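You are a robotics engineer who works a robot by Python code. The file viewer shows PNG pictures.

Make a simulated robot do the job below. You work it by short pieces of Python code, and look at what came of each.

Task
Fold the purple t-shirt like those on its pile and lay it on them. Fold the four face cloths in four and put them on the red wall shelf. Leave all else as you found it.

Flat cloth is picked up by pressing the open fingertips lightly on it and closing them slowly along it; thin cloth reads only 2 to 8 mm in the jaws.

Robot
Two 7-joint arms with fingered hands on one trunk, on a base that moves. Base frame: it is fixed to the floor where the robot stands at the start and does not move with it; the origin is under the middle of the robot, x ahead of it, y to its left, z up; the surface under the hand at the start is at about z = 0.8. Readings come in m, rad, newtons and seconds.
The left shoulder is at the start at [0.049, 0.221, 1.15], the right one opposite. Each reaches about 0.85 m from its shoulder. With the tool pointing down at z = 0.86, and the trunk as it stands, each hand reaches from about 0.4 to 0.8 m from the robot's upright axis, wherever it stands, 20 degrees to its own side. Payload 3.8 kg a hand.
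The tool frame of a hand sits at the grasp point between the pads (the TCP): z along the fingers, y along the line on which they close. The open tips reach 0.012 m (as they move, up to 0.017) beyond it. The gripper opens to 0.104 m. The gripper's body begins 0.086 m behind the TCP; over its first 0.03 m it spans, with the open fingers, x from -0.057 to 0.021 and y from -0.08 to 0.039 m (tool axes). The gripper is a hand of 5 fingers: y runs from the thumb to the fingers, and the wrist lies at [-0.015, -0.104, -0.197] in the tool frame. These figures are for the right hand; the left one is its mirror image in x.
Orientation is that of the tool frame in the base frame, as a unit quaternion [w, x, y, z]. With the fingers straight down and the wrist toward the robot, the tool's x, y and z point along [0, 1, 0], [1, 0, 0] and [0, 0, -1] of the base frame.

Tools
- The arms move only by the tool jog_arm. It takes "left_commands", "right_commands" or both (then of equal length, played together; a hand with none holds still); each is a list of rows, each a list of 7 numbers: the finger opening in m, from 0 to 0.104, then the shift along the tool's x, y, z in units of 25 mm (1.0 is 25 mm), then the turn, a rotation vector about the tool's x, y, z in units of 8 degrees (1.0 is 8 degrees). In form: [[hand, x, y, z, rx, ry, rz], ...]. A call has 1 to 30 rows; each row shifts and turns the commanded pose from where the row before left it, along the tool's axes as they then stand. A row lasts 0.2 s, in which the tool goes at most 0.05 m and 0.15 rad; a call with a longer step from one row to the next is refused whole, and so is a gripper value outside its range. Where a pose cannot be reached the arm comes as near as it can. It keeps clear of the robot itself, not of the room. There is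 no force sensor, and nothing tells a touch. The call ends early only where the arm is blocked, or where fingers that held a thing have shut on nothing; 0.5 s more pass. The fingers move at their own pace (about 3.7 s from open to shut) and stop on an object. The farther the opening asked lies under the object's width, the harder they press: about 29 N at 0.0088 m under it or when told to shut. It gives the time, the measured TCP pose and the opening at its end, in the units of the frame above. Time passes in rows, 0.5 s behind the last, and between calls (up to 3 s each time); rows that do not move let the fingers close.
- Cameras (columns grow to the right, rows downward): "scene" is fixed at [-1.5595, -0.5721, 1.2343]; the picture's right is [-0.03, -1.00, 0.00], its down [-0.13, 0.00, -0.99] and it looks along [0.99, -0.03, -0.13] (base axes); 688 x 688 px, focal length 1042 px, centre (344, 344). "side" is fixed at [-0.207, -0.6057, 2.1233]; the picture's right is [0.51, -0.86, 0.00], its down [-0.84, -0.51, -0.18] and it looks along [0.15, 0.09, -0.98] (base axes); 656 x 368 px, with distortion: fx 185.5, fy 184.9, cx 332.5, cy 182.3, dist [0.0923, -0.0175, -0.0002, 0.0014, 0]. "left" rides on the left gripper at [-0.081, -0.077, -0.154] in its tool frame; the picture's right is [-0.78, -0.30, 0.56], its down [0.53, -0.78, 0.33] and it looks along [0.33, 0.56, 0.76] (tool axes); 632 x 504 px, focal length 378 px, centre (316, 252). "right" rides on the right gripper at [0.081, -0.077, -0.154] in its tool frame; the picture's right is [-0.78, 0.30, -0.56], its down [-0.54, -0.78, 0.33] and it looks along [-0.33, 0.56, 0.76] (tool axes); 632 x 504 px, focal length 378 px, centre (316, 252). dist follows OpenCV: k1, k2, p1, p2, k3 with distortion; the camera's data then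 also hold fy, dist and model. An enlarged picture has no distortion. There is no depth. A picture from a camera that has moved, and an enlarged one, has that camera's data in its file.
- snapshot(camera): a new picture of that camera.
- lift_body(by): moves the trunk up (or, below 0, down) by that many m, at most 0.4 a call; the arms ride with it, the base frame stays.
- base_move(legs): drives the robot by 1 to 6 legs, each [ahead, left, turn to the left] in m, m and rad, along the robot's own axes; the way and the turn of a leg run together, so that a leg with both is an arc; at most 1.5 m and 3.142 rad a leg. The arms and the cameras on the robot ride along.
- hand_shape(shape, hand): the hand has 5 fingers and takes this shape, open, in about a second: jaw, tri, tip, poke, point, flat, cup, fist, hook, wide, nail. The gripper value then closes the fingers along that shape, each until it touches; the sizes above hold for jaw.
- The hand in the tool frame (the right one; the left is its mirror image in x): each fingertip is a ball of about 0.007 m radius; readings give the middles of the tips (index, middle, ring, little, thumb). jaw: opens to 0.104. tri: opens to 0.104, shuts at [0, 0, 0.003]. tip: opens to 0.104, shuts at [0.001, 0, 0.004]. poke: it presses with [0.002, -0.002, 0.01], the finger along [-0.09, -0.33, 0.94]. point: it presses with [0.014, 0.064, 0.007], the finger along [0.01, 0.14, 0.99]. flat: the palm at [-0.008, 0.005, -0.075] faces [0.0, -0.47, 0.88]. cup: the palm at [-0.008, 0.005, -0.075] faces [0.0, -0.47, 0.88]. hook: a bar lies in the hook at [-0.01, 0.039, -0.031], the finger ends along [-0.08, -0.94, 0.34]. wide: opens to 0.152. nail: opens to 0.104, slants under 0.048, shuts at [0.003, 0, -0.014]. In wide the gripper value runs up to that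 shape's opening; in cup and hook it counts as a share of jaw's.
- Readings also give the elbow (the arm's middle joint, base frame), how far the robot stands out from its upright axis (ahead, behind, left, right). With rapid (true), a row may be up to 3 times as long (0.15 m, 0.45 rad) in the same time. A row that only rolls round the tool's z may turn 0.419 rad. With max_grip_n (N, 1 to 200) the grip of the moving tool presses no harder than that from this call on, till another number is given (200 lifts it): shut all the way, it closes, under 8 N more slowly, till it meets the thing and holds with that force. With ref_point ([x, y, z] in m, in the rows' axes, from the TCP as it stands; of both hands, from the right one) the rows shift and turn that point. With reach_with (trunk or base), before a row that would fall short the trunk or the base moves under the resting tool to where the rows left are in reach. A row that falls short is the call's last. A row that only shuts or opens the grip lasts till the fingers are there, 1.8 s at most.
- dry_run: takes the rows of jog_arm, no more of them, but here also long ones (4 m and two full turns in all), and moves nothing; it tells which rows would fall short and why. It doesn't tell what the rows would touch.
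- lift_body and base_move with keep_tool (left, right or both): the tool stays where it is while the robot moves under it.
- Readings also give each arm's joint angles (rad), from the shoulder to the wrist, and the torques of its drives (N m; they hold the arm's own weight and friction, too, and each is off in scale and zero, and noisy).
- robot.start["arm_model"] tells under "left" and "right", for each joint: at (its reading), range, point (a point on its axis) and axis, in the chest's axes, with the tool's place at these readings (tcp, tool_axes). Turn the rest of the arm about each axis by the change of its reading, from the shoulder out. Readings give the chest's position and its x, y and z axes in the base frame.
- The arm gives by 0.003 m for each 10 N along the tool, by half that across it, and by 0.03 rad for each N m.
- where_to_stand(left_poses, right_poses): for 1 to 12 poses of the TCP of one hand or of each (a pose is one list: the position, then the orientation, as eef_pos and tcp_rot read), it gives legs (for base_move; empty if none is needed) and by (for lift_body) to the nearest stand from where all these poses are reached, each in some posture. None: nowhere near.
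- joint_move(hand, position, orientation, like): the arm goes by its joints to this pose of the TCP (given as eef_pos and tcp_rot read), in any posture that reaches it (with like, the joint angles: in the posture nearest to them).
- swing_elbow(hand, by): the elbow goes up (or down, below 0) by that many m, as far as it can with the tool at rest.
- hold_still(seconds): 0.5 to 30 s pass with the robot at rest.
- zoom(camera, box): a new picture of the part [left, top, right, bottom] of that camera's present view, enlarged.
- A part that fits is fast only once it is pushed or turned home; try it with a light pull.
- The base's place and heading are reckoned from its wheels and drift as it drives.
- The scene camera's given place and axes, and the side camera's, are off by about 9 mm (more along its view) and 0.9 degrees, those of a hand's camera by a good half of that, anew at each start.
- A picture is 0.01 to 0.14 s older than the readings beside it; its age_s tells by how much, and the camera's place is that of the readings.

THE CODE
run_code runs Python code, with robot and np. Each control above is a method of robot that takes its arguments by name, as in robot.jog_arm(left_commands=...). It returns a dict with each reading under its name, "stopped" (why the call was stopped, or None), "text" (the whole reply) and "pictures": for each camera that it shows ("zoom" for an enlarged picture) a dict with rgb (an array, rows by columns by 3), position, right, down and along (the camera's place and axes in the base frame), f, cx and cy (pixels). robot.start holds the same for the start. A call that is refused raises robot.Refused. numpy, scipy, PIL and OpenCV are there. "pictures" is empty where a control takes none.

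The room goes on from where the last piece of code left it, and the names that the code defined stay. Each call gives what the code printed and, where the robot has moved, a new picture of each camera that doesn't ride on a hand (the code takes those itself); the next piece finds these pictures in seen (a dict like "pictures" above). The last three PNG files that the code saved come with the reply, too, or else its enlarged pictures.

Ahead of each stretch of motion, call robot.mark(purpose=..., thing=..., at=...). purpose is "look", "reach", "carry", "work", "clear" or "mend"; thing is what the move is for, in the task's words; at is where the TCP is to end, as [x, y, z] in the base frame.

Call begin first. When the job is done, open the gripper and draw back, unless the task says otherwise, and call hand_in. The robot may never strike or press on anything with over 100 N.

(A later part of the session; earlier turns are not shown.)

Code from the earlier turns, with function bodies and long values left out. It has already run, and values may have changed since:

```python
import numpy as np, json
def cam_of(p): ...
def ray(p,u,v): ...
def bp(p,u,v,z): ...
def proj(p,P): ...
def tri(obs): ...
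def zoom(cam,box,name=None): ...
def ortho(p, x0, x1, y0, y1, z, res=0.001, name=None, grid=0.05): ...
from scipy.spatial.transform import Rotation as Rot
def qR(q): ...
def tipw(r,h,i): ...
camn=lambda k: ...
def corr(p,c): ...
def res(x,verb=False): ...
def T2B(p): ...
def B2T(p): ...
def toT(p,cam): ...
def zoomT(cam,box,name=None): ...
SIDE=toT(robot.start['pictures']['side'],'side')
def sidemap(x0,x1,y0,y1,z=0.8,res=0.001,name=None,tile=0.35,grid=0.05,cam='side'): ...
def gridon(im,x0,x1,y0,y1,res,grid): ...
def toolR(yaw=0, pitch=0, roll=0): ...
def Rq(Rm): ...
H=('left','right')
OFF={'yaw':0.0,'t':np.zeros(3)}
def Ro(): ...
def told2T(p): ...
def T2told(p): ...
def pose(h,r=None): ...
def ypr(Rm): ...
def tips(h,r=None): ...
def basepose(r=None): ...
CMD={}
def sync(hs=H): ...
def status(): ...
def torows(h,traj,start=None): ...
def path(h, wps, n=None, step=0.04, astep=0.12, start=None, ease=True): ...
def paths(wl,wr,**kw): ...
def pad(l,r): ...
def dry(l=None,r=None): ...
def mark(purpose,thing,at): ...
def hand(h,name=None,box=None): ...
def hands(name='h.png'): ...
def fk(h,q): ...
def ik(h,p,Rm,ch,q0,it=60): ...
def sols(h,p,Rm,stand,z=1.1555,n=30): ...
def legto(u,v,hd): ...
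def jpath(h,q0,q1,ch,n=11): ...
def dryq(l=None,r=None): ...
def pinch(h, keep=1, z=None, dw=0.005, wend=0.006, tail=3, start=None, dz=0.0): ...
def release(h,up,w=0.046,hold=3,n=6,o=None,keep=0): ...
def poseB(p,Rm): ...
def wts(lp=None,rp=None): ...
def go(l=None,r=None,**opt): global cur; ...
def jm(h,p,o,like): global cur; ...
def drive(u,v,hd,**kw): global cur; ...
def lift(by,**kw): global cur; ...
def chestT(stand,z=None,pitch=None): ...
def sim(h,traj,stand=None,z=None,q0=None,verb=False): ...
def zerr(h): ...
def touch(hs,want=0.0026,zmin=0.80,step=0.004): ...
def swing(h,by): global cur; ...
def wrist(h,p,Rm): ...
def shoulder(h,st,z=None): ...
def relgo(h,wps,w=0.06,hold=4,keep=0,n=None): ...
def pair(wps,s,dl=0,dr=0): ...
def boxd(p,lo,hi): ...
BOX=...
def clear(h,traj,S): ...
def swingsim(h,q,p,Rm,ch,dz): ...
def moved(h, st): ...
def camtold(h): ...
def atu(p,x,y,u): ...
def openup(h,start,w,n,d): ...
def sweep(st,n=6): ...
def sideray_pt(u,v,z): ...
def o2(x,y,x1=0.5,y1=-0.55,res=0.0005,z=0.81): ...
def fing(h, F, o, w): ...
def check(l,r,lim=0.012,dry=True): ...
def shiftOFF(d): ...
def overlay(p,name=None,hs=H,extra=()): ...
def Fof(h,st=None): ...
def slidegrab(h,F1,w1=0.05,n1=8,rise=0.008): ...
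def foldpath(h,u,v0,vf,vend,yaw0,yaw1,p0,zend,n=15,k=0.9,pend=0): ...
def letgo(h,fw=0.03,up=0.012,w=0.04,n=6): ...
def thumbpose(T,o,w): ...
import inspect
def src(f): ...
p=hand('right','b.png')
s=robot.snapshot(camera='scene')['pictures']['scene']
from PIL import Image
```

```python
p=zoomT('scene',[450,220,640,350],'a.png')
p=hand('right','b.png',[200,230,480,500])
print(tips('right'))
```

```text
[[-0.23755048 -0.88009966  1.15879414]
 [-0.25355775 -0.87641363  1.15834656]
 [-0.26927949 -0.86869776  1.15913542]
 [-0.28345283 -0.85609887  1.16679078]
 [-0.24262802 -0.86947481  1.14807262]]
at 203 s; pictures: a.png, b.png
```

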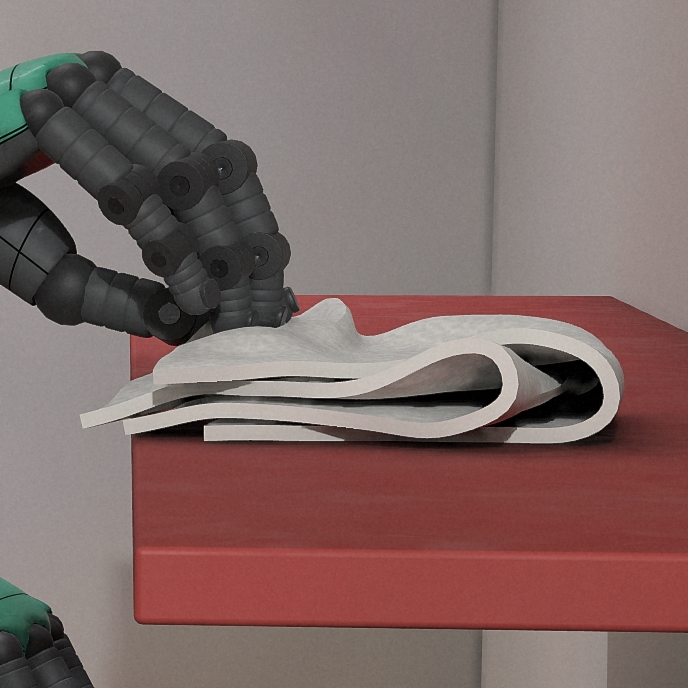

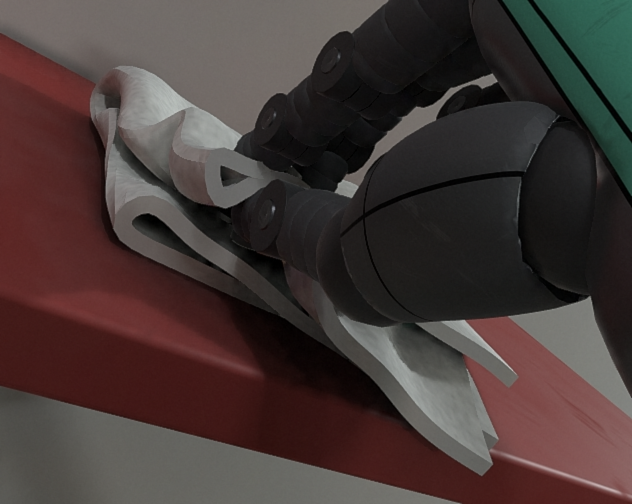

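```python
h='right'
p0,R0,w0=CMD[h]; a=np.radians(-100); e=np.array([np.cos(a),np.sin(a),0])
tr=[(p0-e*0.004,R0,0.0),(p0-e*0.008+[0,0,0.002],R0,0.016),(p0-e*0.011+[0,0,0.006],R0,0.016),(p0-e*0.016+[0,0,0.008],R0,0.016),(p0-e*0.026+[0,0,0.009],R0,0.016),(p0-e*0.038+[0,0,0.012],R0,0.016)]
tr+=path(h,[(p0-e*0.045+[0,0,0.04],(-99,45,0),0.03),((-0.275,-0.89,1.205),(-97,15,0),0.03),((-0.278,-0.905,1.18),(-96,2,0),0.03)],start=tr[-1])
ok=check(None,tr)
if ok:
    mark('clear','white face cloth',tr[-1][0]); go(None,tr)
    sidemap(-0.5,-0.05,-1.08,-0.75,z=1.135,res=0.0007,name='a.png'); p=zoomT('scene',[450,220,640,350],'b.png'); hand('right','c.png'); status()
```

```text
right e0.000 d0.32-0.54 {} elbow [-0.43 -0.59  1.16] q [ 1.97  0.48 -0.98  1.2   0.99 -1.75  0.62]
17 every row is in reach
t 206.7 stopped None base [ -0.095  -0.261 -90.038] chest [-0.092 -0.285  1.105]  travel [-0.179, 0.277]
left [ 0.142  -0.7717  0.9191] [-115.7    7.8   -0. ] w 0.0456 err [ 0.6 -0.4 -0.5] elbow [ 0.41 -0.4   1.09] q [ 1.58  1.41 -1.36  2.16  1.28 -0.87  0.4 ] tq [9.21, 1.63, 8.14, -0.4, -0.18, 0.83, -0.06]
right [-0.2763 -0.9052  1.1798] [-95.9   2.    0. ] w 0.0279 err [ 1.7 -0.2 -0.2] elbow [-0.38 -0.61  1.12] q [ 1.77  0.29 -0.54  1.2   0.56 -1.91  0.44] tq [17.12, 0.39, 4.32, 3.26, -0.26, 0.83, -0.01]
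at 207 s; pictures: scene, side, a.png, b.png, c.png
```

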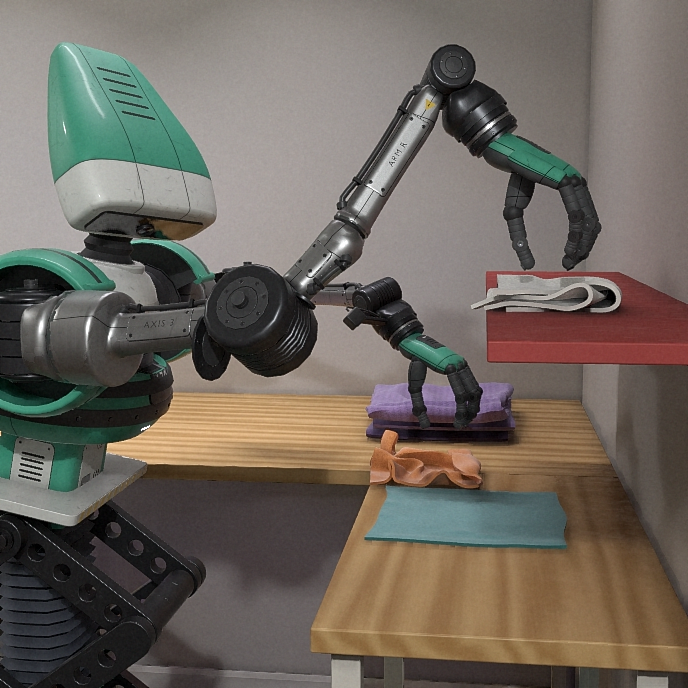

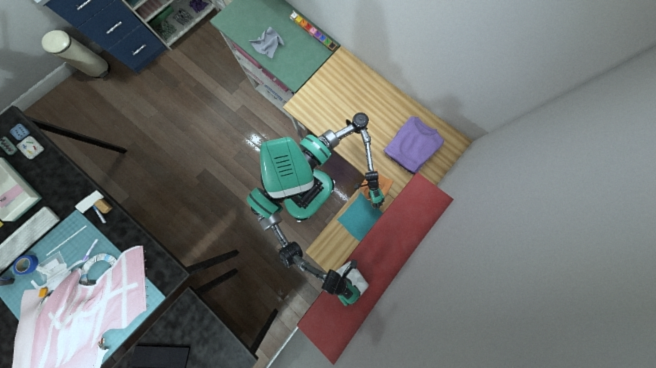

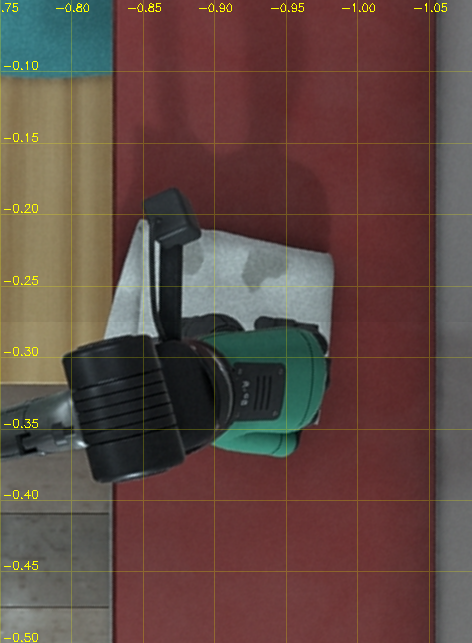

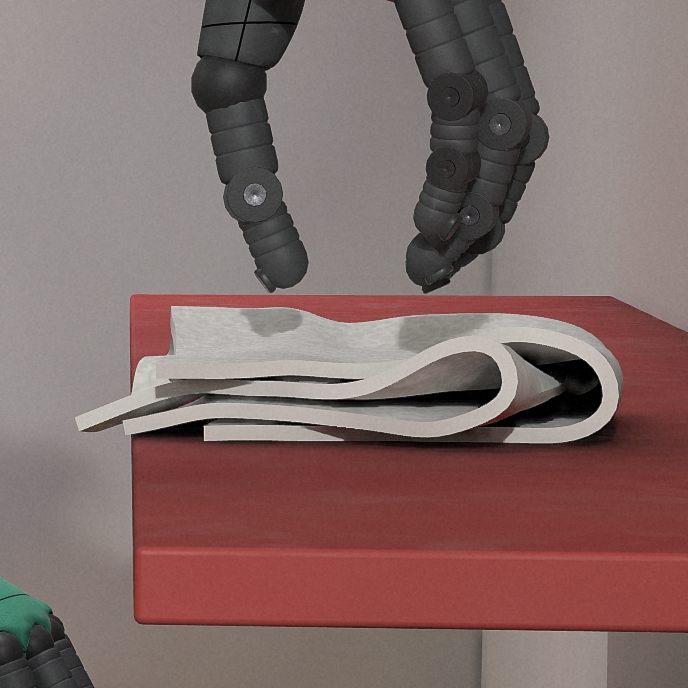

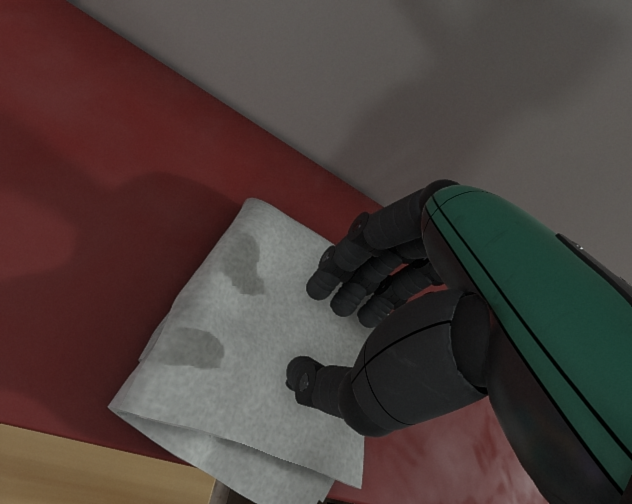

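```python
h='right'
tr=path(h,[((-0.272,-0.897,1.1535),(-96,1,0),0.03)],n=4)
mark('work','white face cloth',(-0.272,-0.937,1.15)); go(None,tr)
touch([h],zmin=1.13,step=0.003,want=0.0022)
p=zoomT('scene',[450,220,640,350],'b.png'); status()
```

```text
touch [('right', np.float64(1.1522), np.float64(1.7))]
t 208.5 stopped None base [ -0.095  -0.261 -90.038] chest [-0.092 -0.284  1.105]  travel [-0.179, 0.277]
left [ 0.1418 -0.7713  0.9194] [-115.7    7.8    0.1] w 0.0456 err [ 0.4 -0.  -0.2] elbow [ 0.41 -0.4   1.09] q [ 1.58  1.41 -1.36  2.16  1.28 -0.87  0.4 ] tq [8.97, 1.27, 8.08, -0.26, -0.25, 0.85, -0.03]
right [-0.272  -0.8975  1.1522] [-95.7   1.3  -0.1] w 0.0313 err [ 0.  -0.5  1.7] elbow [-0.39 -0.61  1.1 ] q [ 1.68  0.31 -0.54  1.3   0.56 -1.93  0.48] tq [15.51, -0.11, 3.73, 2.46, 0.02, 0.33, -0.04]
at 209 s; pictures: scene, side, b.png
```

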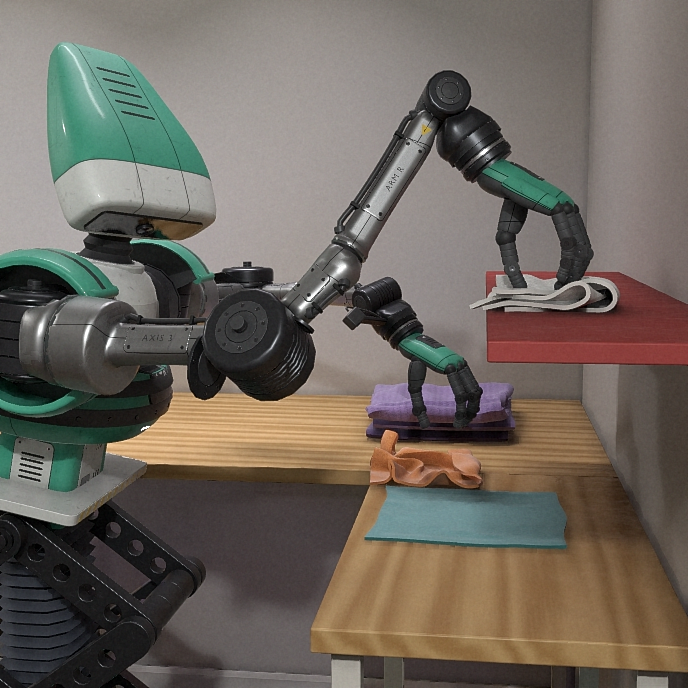

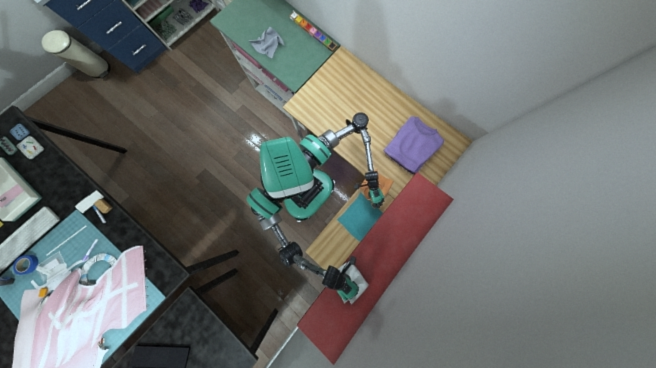

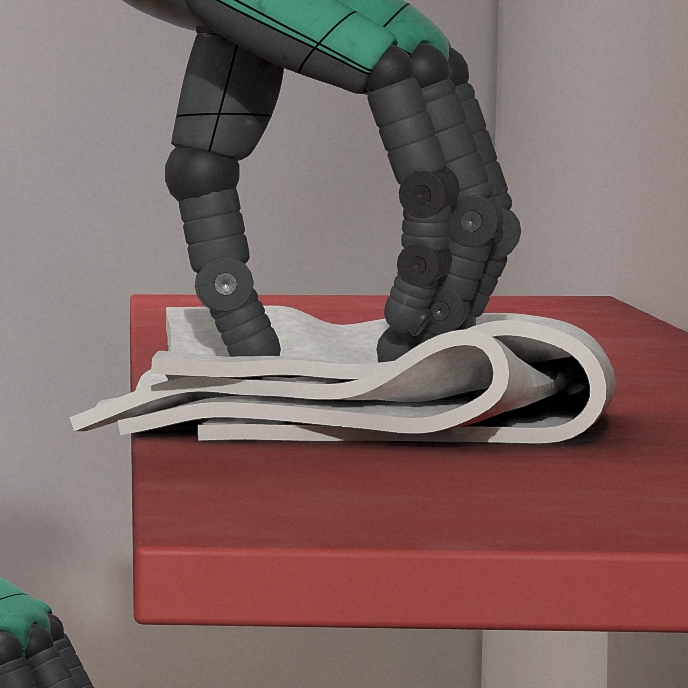

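```python
h='right'
p0=CMD[h][0]
tr=path(h,[(p0+[0,-0.042,-0.0003],(-94,1,0),0.03)],n=7)
if check(None,tr): go(None,tr)
p=zoomT('scene',[450,220,660,350],'b.png'); hand('right','c.png'); status()
```

```text
right e0.000 d0.53-0.56 {} elbow [-0.41 -0.6   1.16] q [ 1.93  0.42 -0.99  1.07  0.96 -1.66  0.54]
7 every row is in reach
t 210.4 stopped None base [ -0.095  -0.261 -90.038] chest [-0.091 -0.284  1.104]  travel [-0.179, 0.277]
left [ 0.1421 -0.771   0.9195] [-115.7    7.9    0.1] w 0.0456 err [ 0.7  0.3 -0.1] elbow [ 0.41 -0.4   1.09] q [ 1.58  1.41 -1.36  2.16  1.28 -0.87  0.4 ] tq [9.25, 1.58, 7.93, -0.3, -0.22, 0.79, -0.07]
right [-0.271  -0.938   1.1524] [-94.1   1.3  -0.1] w 0.0316 err [1.  1.  2.2] elbow [-0.37 -0.61  1.12] q [ 1.76  0.25 -0.56  1.05  0.55 -1.79  0.38] tq [16.43, -0.29, 3.33, 2.43, -0.33, 0.69, -0.11]
at 210 s; pictures: scene, side, b.png, c.png
```

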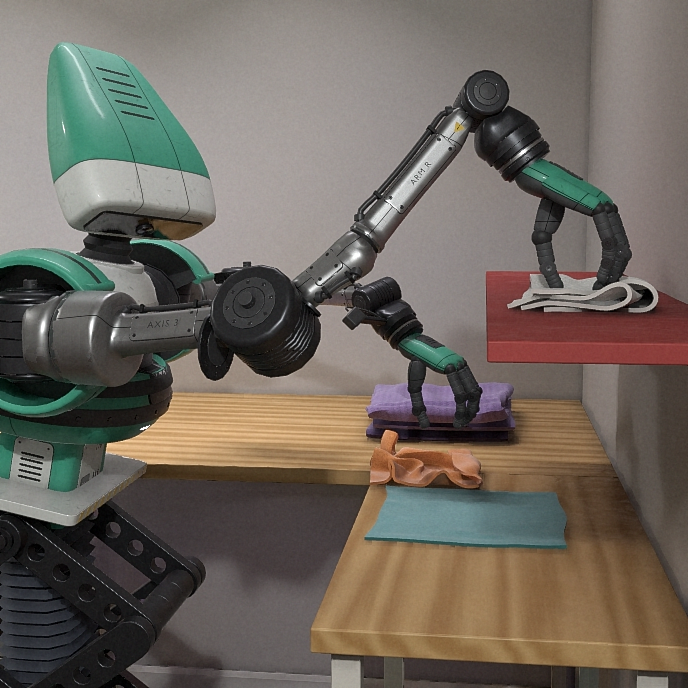

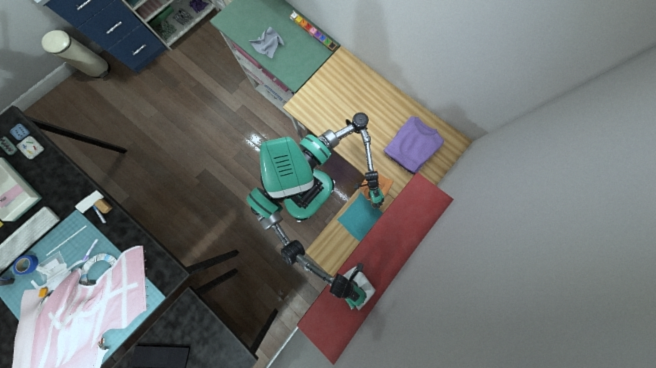

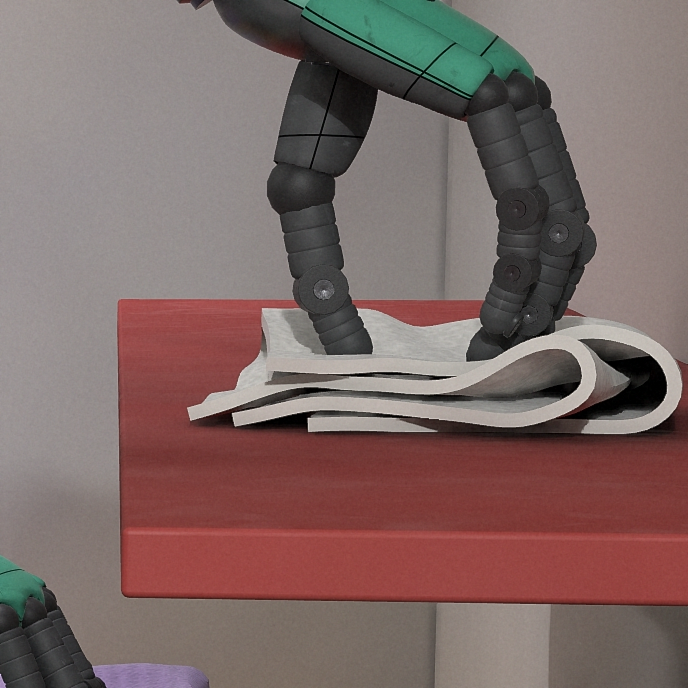

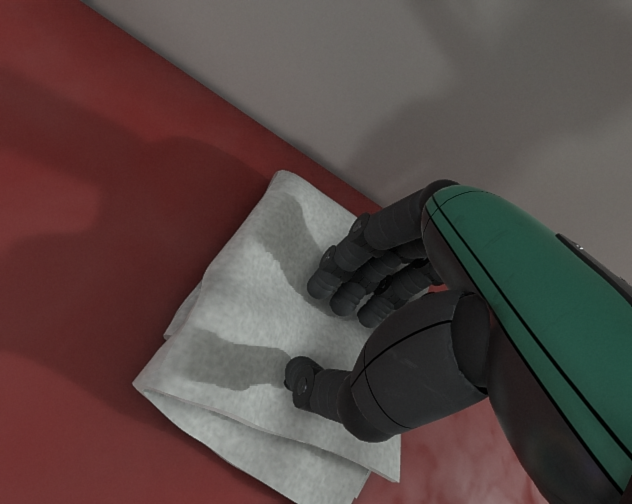

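```python
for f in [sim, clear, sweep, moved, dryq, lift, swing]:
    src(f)
sidemap(0.08,0.45,-0.92,-0.58,z=0.81,res=0.0006,name='a.png'); hand('left','b.png'); p=zoomT('scene',[355,400,505,510],'c.png')
```

```text
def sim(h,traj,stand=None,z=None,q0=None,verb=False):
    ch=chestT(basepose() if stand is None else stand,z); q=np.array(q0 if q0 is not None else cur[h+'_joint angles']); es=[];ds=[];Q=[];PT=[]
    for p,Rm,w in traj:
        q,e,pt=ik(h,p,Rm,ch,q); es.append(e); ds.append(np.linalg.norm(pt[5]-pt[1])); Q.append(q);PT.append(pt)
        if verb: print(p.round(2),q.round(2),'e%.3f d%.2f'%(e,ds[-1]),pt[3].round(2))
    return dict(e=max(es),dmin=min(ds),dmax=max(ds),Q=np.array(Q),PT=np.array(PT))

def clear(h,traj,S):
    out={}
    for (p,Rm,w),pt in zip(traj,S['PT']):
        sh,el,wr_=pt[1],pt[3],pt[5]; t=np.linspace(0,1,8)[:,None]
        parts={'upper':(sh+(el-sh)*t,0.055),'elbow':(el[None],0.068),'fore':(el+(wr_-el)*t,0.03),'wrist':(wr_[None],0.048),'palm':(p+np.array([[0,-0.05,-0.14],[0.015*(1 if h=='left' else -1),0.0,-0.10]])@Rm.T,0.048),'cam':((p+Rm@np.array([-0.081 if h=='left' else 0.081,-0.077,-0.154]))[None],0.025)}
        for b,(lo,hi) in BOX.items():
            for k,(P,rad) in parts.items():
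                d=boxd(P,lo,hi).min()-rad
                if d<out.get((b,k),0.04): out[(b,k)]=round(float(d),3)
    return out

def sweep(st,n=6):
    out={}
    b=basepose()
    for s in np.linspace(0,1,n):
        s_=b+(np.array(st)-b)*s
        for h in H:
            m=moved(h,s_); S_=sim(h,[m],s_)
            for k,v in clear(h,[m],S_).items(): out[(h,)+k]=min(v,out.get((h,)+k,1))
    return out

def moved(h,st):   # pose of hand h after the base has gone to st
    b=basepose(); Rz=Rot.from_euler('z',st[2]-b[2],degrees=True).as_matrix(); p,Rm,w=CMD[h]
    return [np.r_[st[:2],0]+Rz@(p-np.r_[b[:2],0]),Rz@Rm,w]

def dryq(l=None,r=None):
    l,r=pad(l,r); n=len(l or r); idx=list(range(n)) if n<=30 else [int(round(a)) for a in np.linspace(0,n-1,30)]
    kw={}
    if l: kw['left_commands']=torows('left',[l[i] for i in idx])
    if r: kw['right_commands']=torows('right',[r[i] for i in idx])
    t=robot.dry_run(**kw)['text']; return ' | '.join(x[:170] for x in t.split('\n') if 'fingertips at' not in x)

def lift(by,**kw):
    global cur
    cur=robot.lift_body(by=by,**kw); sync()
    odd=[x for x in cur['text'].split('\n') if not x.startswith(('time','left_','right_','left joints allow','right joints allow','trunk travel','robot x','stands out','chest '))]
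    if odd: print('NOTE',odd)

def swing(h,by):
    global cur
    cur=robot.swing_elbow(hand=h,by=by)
at 210 s; pictures: a.png, b.png, c.png
```

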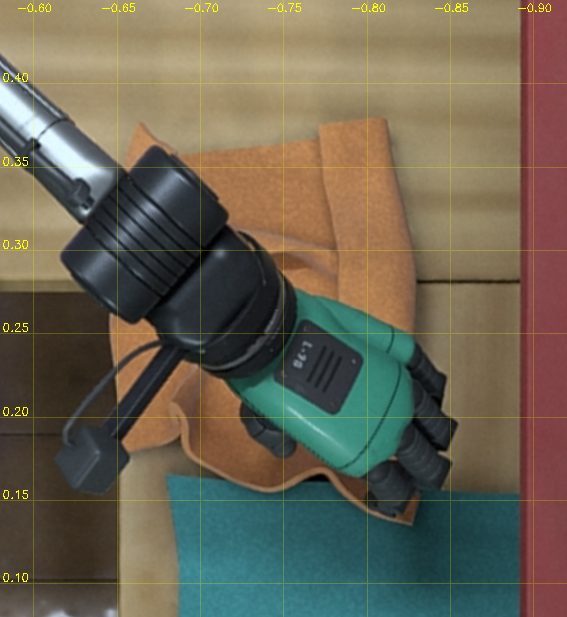

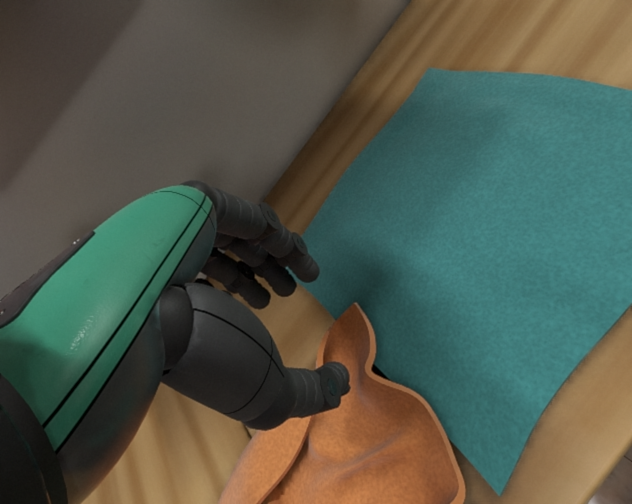

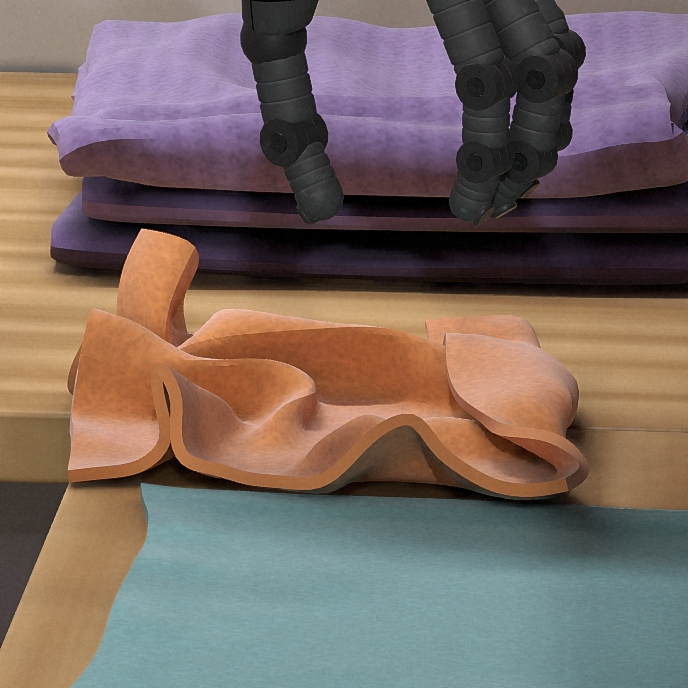

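```python
ST=np.array([0.05,-0.19,-80.])
def unmoved(p,o,st):
    b=basepose(); Rz=Rot.from_euler('z',b[2]-st[2],degrees=True).as_matrix()
    return np.r_[b[:2],0]+Rz@(np.array(p)-np.r_[st[:2],0]), Rz@(toolR(*o) if len(o)==3 and np.ndim(o)==1 else o)
h='right'
pre=fing(h,(0.195,-0.69,0.885),(-72,42,0),0.09)
pp,RR=unmoved(pre[0],pre[1],ST); print(pre[0],pp)
p0=CMD[h][0]
tr=path(h,[(p0+[0,0.004,0.035],(-94,5,0),0.03),((-0.262,-0.80,1.19),(-92,25,0),0.05),((-0.20,-0.745,1.05),(-88,35,0),0.09),(pp,RR,0.09)])
print(check(None,tr))
S_=sim(h,tr); print(S_['PT'][-1].round(2)); qR=S_['Q'][-1]
# at the new stand
trg=path(h,[fing(h,(0.195,-0.675,0.81),(-72,42,0),0.09),fing(h,(0.195,-0.655,0.81),(-72,42,0),0.0)],start=pre)
S2=sim(h,trg,ST,q0=qR); print(S2['e'],S2['dmin'],S2['dmax'],clear(h,trg,S2),S2['PT'][-1].round(2),S2['Q'][-1].round(2))
m=moved('left',ST); trl=path('left',[((0.357,-0.672,0.88),(-165,5,0),0.046),((0.357,-0.672,0.835),(-165,5,0),0.046)],start=m)
S3=sim('left',trl,ST); print(S3['e'],S3['dmin'],S3['dmax'],clear('left',trl,S3),S3['PT'][-1].round(2),S3['Q'][-1].round(2))
print(robot.start['arm_model']['right'].keys() if isinstance(robot.start['arm_model']['right'],dict) else type(robot.start['arm_model']['right']))
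am=robot.start['arm_model']
for hh in H: print([j['range'] for j in am[hh]['joints']] if 'joints' in am[hh] else am[hh])
```

```text
[ 0.18227276 -0.65082957  0.85302916] [-0.04524591 -0.73744331  0.85302916]
right e0.022 d0.26-0.57 {} elbow [-0.42 -0.56  0.96] q [ 1.25  0.45 -1.7   2.15 -0.39 -1.59  1.61]
20 right hand would fall short: row 12 (row 12: joint 4 at its end (1 is at the shoulder); short by 0.035 m and 0.035 rad; another posture of the arm reaches the last pose; 
False
[[-0.25 -0.33  1.1 ]
 [-0.32 -0.33  1.1 ]
 [-0.35 -0.39  1.06]
 [-0.42 -0.56  0.96]
 [-0.31 -0.57  0.94]
 [-0.09 -0.53  0.93]
 [-0.08 -0.59  0.92]]
1.1247699789802268e-05 0.36258608757194505 0.3847471041394176 {('orange', 'palm'): 0.017} [[-0.09 -0.28  1.1 ]
 [-0.16 -0.29  1.1 ]
 [-0.18 -0.36  1.05]
 [-0.2  -0.53  0.93]
 [-0.1  -0.52  0.9 ]
 [ 0.11 -0.45  0.88]
 [ 0.13 -0.5   0.87]] [ 1.16  0.4  -1.74  2.03 -0.49 -1.55  1.66]
5.8180979528214776e-06 0.35159782824873026 0.4884776504797957 {('orange', 'palm'): 0.037} [[ 0.21 -0.23  1.1 ]
 [ 0.28 -0.22  1.1 ]
 [ 0.36 -0.24  1.08]
 [ 0.54 -0.33  1.05]
 [ 0.54 -0.44  1.03]
 [ 0.48 -0.66  1.02]
 [ 0.44 -0.66  0.98]] [ 1.42  1.05 -1.31  1.53  2.07 -1.17 -1.18]
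dict_keys(['at', 'range', 'point', 'axis', 'slides', 'tcp', 'tool_axes'])
{'at': [1.27741, 0.39759, -1.18578, 1.90642, 0.61313, -1.70239, 1.23133], 'range': [[-1.15192, 2.96706], [-0.40143, 2.56563], [-2.56563, 2.56563], [0.03491, 2.51327], [-2.86234, 2.86234], [-2.00713, 2.00713], [-3.00197, 3.00197]], 'point': [[0.0397, 0.1522, 0.0002], [0.0397, 0.2212, 0.0002], [0.1171, 0.2551, -0.0231], [0.3108, 0.309, -0.07], [0.3542, 0.2134, -0.0404], [0.3845, 0.0051, 0.0331], [0.4233, 0.0047, -0.0059]], 'axis': [[0.0, -1.0, 0.0001], [0.289, 0.0001, 0.9573], [-0.8826, -0.3872, 0.2665], [-0.1285, -0.3464, -0.9292], [-0.1361, 0.9343, -0.3295], [-0.6704, -0.3317, -0.6637], [-0.7053, 0.0068, 0.7089]], 'slides': [False, False, False, False, False, False, False], 'tcp': [0.5149, -0.0114, -0.148], 'tool_axes': [[0.0056, 1.0, -0.0039], [0.9906, -0.005, 0.1366], [0.1366, -0.0047, -0.9906]]}
{'at': [0.23492, 2.24048, -0.70756, 2.23908, 1.07565, -0.19443, 1.00531], 'range': [[-1.15192, 2.96706], [-0.40143, 2.56563], [-2.56563, 2.56563], [0.03491, 2.51327], [-2.86234, 2.86234], [-2.00713, 2.00713], [-3.00197, 3.00197]], 'point': [[0.0397, -0.152, 0.0002], [0.0397, -0.221, 0.0003], [0.027, -0.2897, 0.0531], [0.0228, -0.4619, 0.1671], [0.1153, -0.4697, 0.1098], [0.2854, -0.432, -0.0294], [0.3241, -0.4316, -0.0685]], 'axis': [[0.0, -1.0, 0.0001], [-0.9725, 0.0, -0.233], [-0.1447, -0.784, 0.6037], [0.4933, 0.4717, 0.7308], [0.7629, 0.1691, -0.6241], [0.6022, -0.5373, 0.5905], [0.703, 0.0063, -0.7112]], 'slides': [False, False, False, False, False, False, False], 'tcp': [0.4152, -0.4155, -0.2108], 'tool_axes': [[-0.0032, 1.0, 0.0058], [0.9911, 0.0024, 0.1335], [0.1334, 0.0061, -0.991]]}
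at 210 s; pictures: scene, side
```

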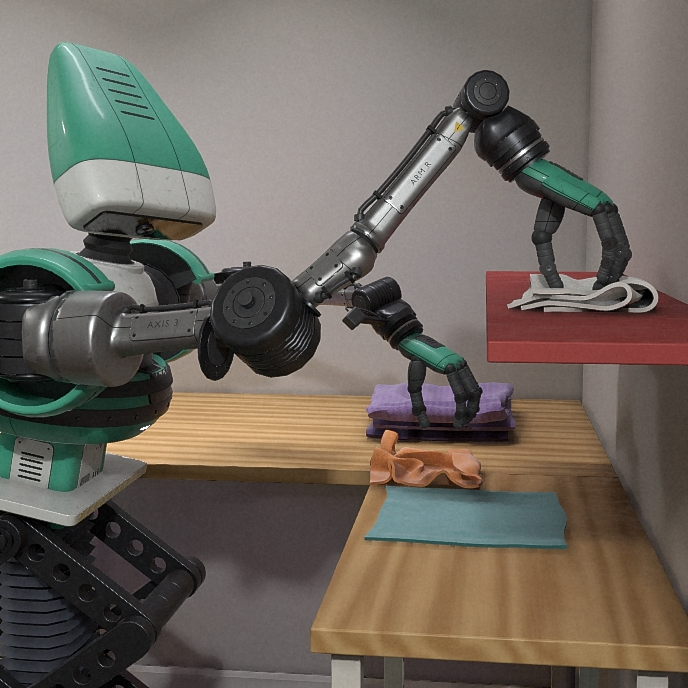

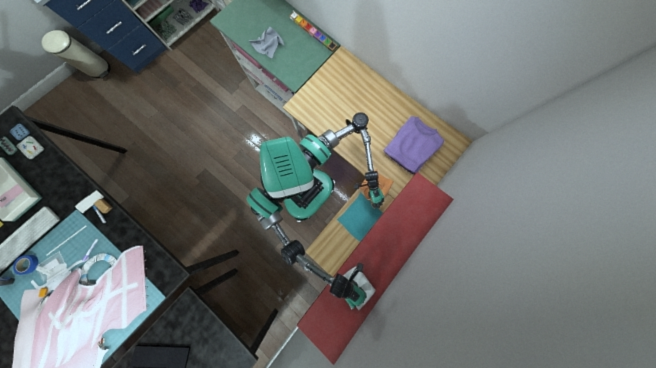

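```python
h='right'
p0=CMD[h][0]
tr=path(h,[(p0+[0,0.003,0.028],(-94,4,0),0.03),((-0.25,-0.875,1.205),(-90,18,0),0.04)])
if check(None,tr):
    mark('clear','white face cloth',tr[-1][0]); go(None,tr)
    sw=sweep(ST); print(sw, moved('right',ST)[0], moved('left',ST)[0])
    if not sw or min(sw.values())>0.01:
        mark('reach','orange face cloth',moved('left',ST)[0]); drive(*ST); status()
        sidemap(-0.5,-0.05,-1.08,-0.75,z=1.14,res=0.0007,name='a.png'); p=zoomT('scene',[450,220,680,350],'b.png'); hand('left','c.png')
```

```text
right e0.000 d0.47-0.57 {} elbow [-0.43 -0.6   1.1 ] q [ 1.69  0.44 -0.6   1.61  0.65 -1.81  0.57]
5 every row is in reach
{} [ 0.00463056 -0.82197083  1.205     ] [ 0.37196631 -0.65162342  0.9196    ]
Traceback (most recent call last):
  File "code100", line 8, in <module>
    mark('reach','orange face cloth',moved('left',ST)[0]); drive(*ST); status()
                                                           ~~~~~^^^^^
  File "code36", line 8, in drive
    cur=robot.base_move(legs=[legto(u,v,hd)],**kw); sync()
                                                    ~~~~^^
  File "code13", line 22, in sync
    p,Rm=pose(h); CMD[h]=[p,Rm,CMD[h][2] if h in CMD else 0.104]
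         ~~~~^^^
  File "code13", line 11, in pose
    r=r or cur; return told2T(r[h+'_eef_pos']), Ro()@RT.T@qR(r[h+'_tcp_rot'])
                                                          ~~^^^^^^^^^^^^^^^^^
TypeError: 'numpy.ndarray' object is not callable
at 214 s; pictures: scene, side
```

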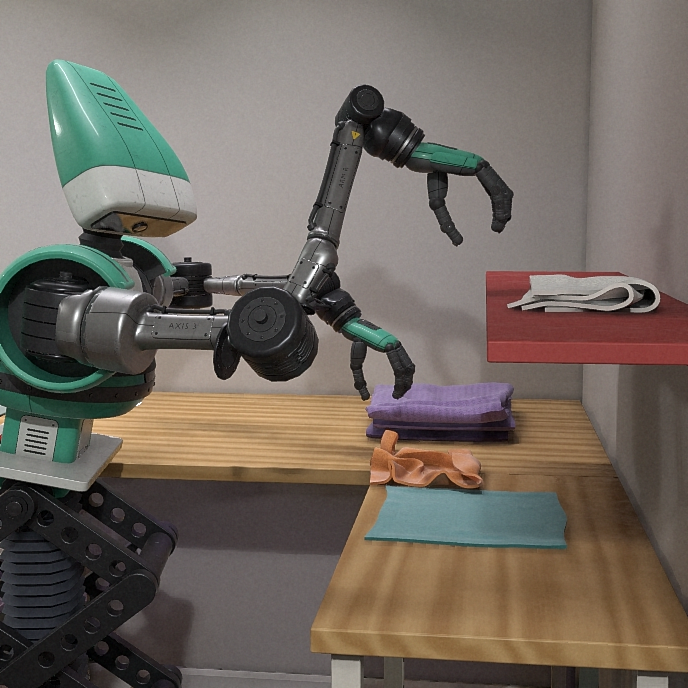

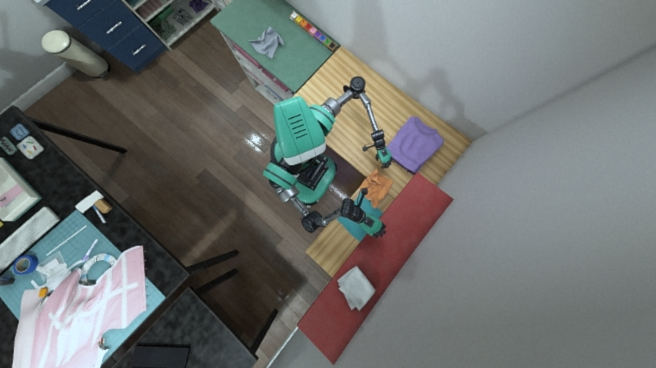

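```python
def qR(q): return Rot.from_quat([q[1],q[2],q[3],q[0]]).as_matrix()
import types, dis
G=globals(); used=set()
def names(c):
    s_=set(i.argval for i in dis.get_instructions(c) if i.opname=='LOAD_GLOBAL')
    for k in c.co_consts:
        if isinstance(k,types.CodeType): s_|=names(k)
    return s_
for k,f in list(G.items()):
    if isinstance(f,types.FunctionType) and f.__code__.co_filename.startswith('code'): used|=names(f.__code__)
print({k:type(G[k]).__name__ for k in sorted(used) if k in G})
sync(); status()
sidemap(-0.5,-0.05,-1.08,-0.75,z=1.14,res=0.0007,name='a.png'); _=zoomT('scene',[450,220,680,350],'b.png'); _=hand('left','c.png')
```

```text
{'AM': 'dict', 'B2T': 'function', 'BOX': 'dict', 'CC': 'dict', 'CMD': 'dict', 'Fof': 'function', 'H': 'tuple', 'Image': 'module', 'OFF': 'dict', 'PchipInterpolator': 'type', 'RT': 'ndarray', 'Ro': 'function', 'Rot': 'type', 'Rq': 'function', 'SCENE': 'dict', 'SIDE': 'dict', 'Slerp': 'type', 'T2B': 'function', 'T2told': 'function', 'TH': 'float64', 'Z': 'dict', 'basepose': 'function', 'boxd': 'function', 'camn': 'function', 'cams': 'list', 'chestT': 'function', 'clear': 'function', 'corr': 'function', 'cur': 'dict', 'cv2': 'module', 'dis': 'module', 'dryq': 'function', 'fk': 'function', 'go': 'function', 'gridon': 'function', 'hand': 'function', 'ik': 'function', 'inspect': 'module', 'known': 'list', 'legto': 'function', 'moved': 'function', 'names': 'function', 'np': 'module', 'obs': 'dict', 'pad': 'function', 'path': 'function', 'pose': 'function', 'poseB': 'function', 'proj': 'function', 'qR': 'function', 'ray': 'function', 'rng': 'Generator', 'robot': 'Robot', 'sim': 'function', 'status': 'function', 'sync': 'function', 'tips': 'function', 'toT': 'function', 'told2T': 'function', 'toolR': 'function', 'torows':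 'function', 'types': 'module', 'ypr': 'function', 'zerr': 'function', 'zoom': 'function', 'zoomT': 'function'}
t 214.2 stopped None base [  0.054  -0.185 -80.413] chest [ 0.059 -0.213  1.104]  travel [-0.18, 0.277]
left [ 0.3717 -0.6531  0.9192] [-105.9    7.7    0.1] w 0.0456 err [0. 0. 0.] elbow [ 0.58 -0.24  1.09] q [ 1.58  1.41 -1.36  2.16  1.28 -0.87  0.4 ] tq [9.22, 1.99, 8.29, -0.29, -0.29, 0.75, -0.04]
right [ 0.0038 -0.8211  1.2046] [-80.2  18.1   0. ] w 0.04 err [0. 0. 0.] elbow [-0.2  -0.58  1.09] q [ 1.64  0.37 -0.51  1.6   0.55 -1.84  0.5 ] tq [15.89, 0.06, 5.06, 1.71, -0.39, 0.9, -0.05]
at 214 s; pictures: a.png, b.png, c.png
```

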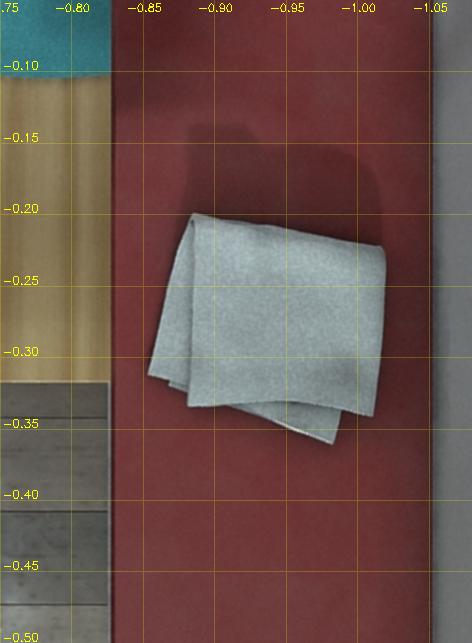

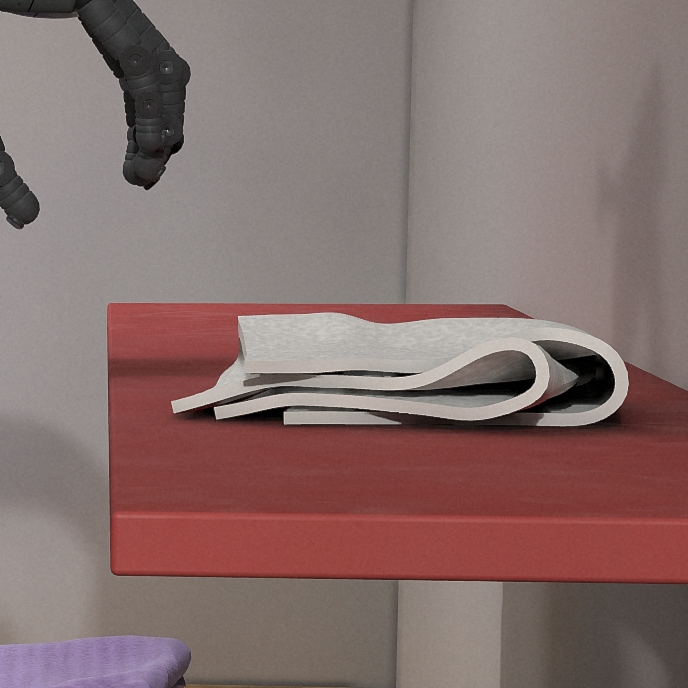

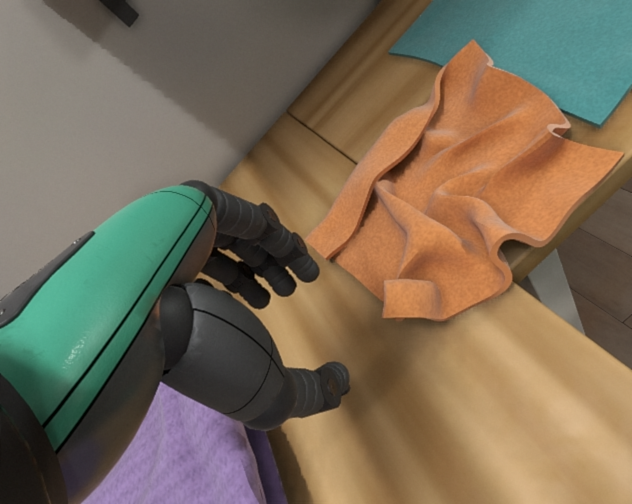

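```python
pl=hand('left','a.png',[340,200,540,360])
raw=sidemap(0.10,0.45,-0.88,-0.58,z=0.82,res=0.0005,name='b.png')
ps=zoomT('scene',[335,330,455,490]); overlay(ps,'c.png',hs=('left',),extra=[(0.363,-0.663,0.849),(0.345,-0.684,0.847),(0.181,-0.654,0.802)])
print(proj(pl,np.array([(0.363,-0.663,0.849),(0.345,-0.684,0.847)])))
```

```text
[[149.04562636 424.92096409]
 [158.41794682 300.64412841]]
at 214 s; pictures: a.png, b.png, c.png
```

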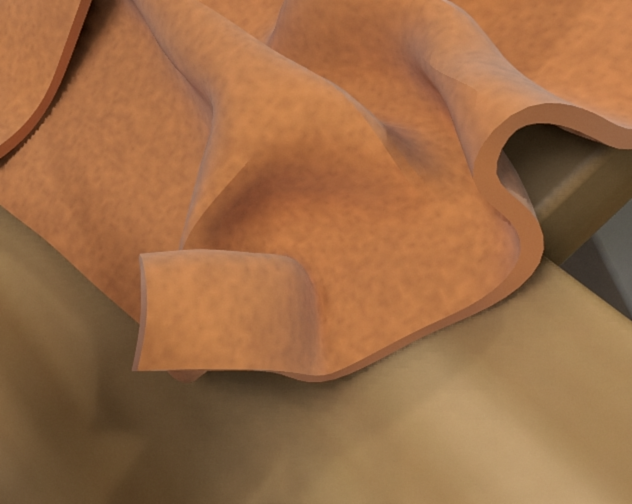

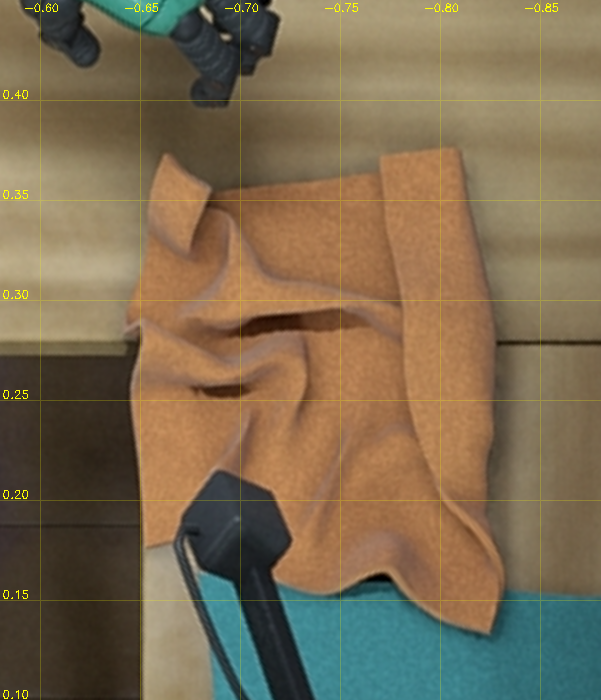

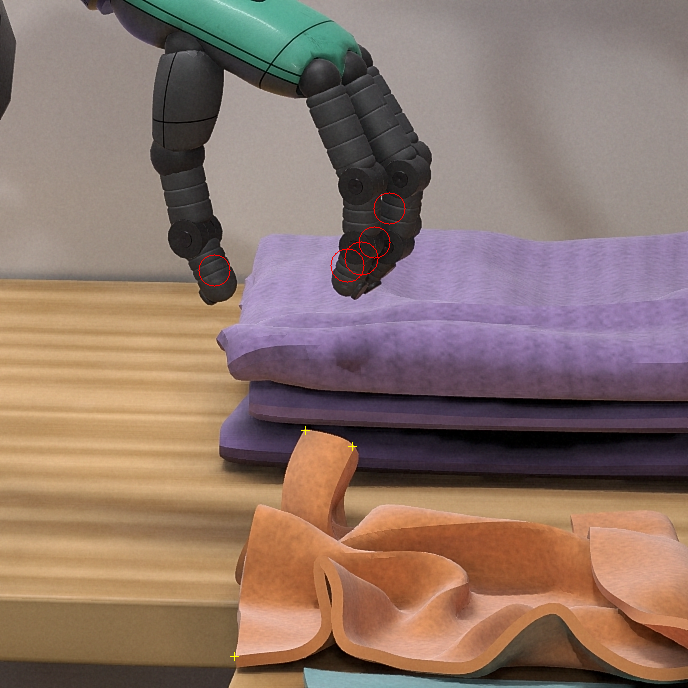

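```python
c_=proj(SIDE,tips('left').mean(0)); q1=zoomT('side',[c_[0]-30,c_[1]-22,c_[0]+30,c_[1]+22]); overlay(q1,'a.png')
c_=proj(SIDE,tips('right').mean(0)); q2=zoomT('side',[c_[0]-30,c_[1]-22,c_[0]+30,c_[1]+22]); overlay(q2,'b.png')
q3=zoomT('scene',[410,140,540,270]); overlay(q3,'c.png')
print(tips('left').round(4), OFF)
for q_,h in((q1,'left'),(q2,'right')):
    t=tips(h)[0]; print(h,proj(q_,t),proj(q_,t+[0.01,0,0])-proj(q_,t),proj(q_,t+[0,0.01,0])-proj(q_,t),proj(q_,t+[0,0,0.01])-proj(q_,t))
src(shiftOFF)
```

```text
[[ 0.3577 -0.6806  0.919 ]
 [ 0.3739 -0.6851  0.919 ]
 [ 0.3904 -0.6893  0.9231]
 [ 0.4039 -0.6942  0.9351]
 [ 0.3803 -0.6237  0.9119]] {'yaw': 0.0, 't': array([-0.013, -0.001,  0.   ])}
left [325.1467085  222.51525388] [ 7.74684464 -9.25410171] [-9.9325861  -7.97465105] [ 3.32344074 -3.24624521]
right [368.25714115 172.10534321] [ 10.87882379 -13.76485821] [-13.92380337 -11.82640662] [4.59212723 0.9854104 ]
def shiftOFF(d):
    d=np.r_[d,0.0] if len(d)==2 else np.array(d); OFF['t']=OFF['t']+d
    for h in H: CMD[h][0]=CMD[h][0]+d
at 214 s; pictures: a.png, b.png, c.png
```

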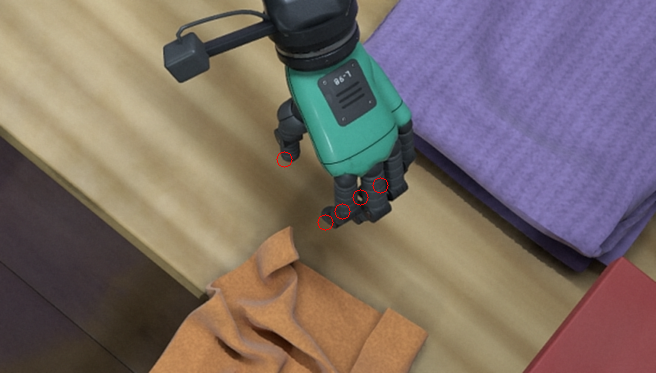

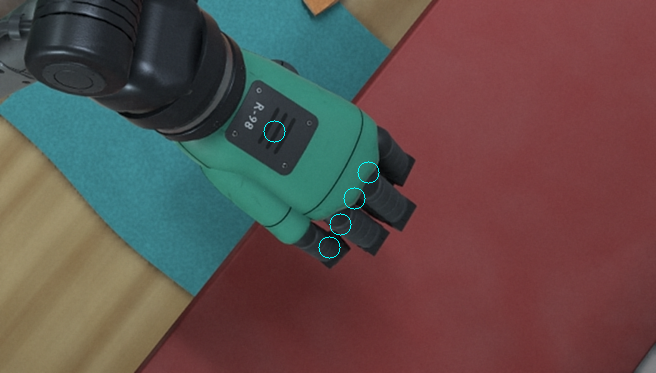

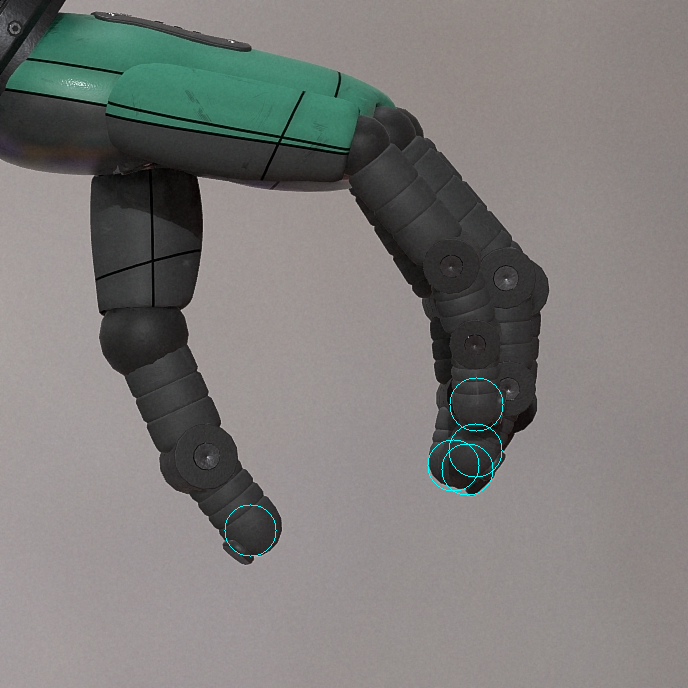

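```python
shiftOFF((0.007,0.0))
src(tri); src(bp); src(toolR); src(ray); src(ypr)
pl=hand('left','a.png',[340,200,540,360]); pl['position']=pl['position']+[0.002,0,-0.006]
c_=proj(SIDE,np.array([0.34,-0.67,0.83])); q1=zoomT('side',[c_[0]-16,c_[1]-10,c_[0]+16,c_[1]+10],'b.png')
q3=zoomT('scene',[362,420,422,480],'c.png')
print(proj(pl,np.array([(0.363,-0.663,0.849),(0.345,-0.684,0.847)])))
```

```text
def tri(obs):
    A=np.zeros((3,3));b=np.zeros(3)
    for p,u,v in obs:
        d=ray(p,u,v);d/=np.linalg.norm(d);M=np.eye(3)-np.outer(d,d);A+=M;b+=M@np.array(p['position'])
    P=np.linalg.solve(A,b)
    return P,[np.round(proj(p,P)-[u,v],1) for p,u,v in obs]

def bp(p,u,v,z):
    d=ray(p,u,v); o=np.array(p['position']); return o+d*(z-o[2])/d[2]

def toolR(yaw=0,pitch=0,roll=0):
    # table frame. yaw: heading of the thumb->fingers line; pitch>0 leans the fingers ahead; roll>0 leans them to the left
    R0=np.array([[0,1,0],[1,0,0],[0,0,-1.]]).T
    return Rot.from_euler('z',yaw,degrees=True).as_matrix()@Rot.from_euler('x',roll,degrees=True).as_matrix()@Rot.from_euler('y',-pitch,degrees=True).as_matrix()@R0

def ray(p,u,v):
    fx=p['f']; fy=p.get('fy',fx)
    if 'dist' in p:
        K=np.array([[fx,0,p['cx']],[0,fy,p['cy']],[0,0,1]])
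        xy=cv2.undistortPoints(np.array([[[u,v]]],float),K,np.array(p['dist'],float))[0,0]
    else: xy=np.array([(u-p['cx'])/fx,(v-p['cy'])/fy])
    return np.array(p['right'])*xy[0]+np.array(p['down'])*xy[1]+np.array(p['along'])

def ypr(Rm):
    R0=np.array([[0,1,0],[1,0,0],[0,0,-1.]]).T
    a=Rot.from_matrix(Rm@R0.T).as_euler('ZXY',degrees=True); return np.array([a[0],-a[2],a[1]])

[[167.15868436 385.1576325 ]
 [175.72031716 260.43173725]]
at 214 s; pictures: a.png, b.png, c.png
```

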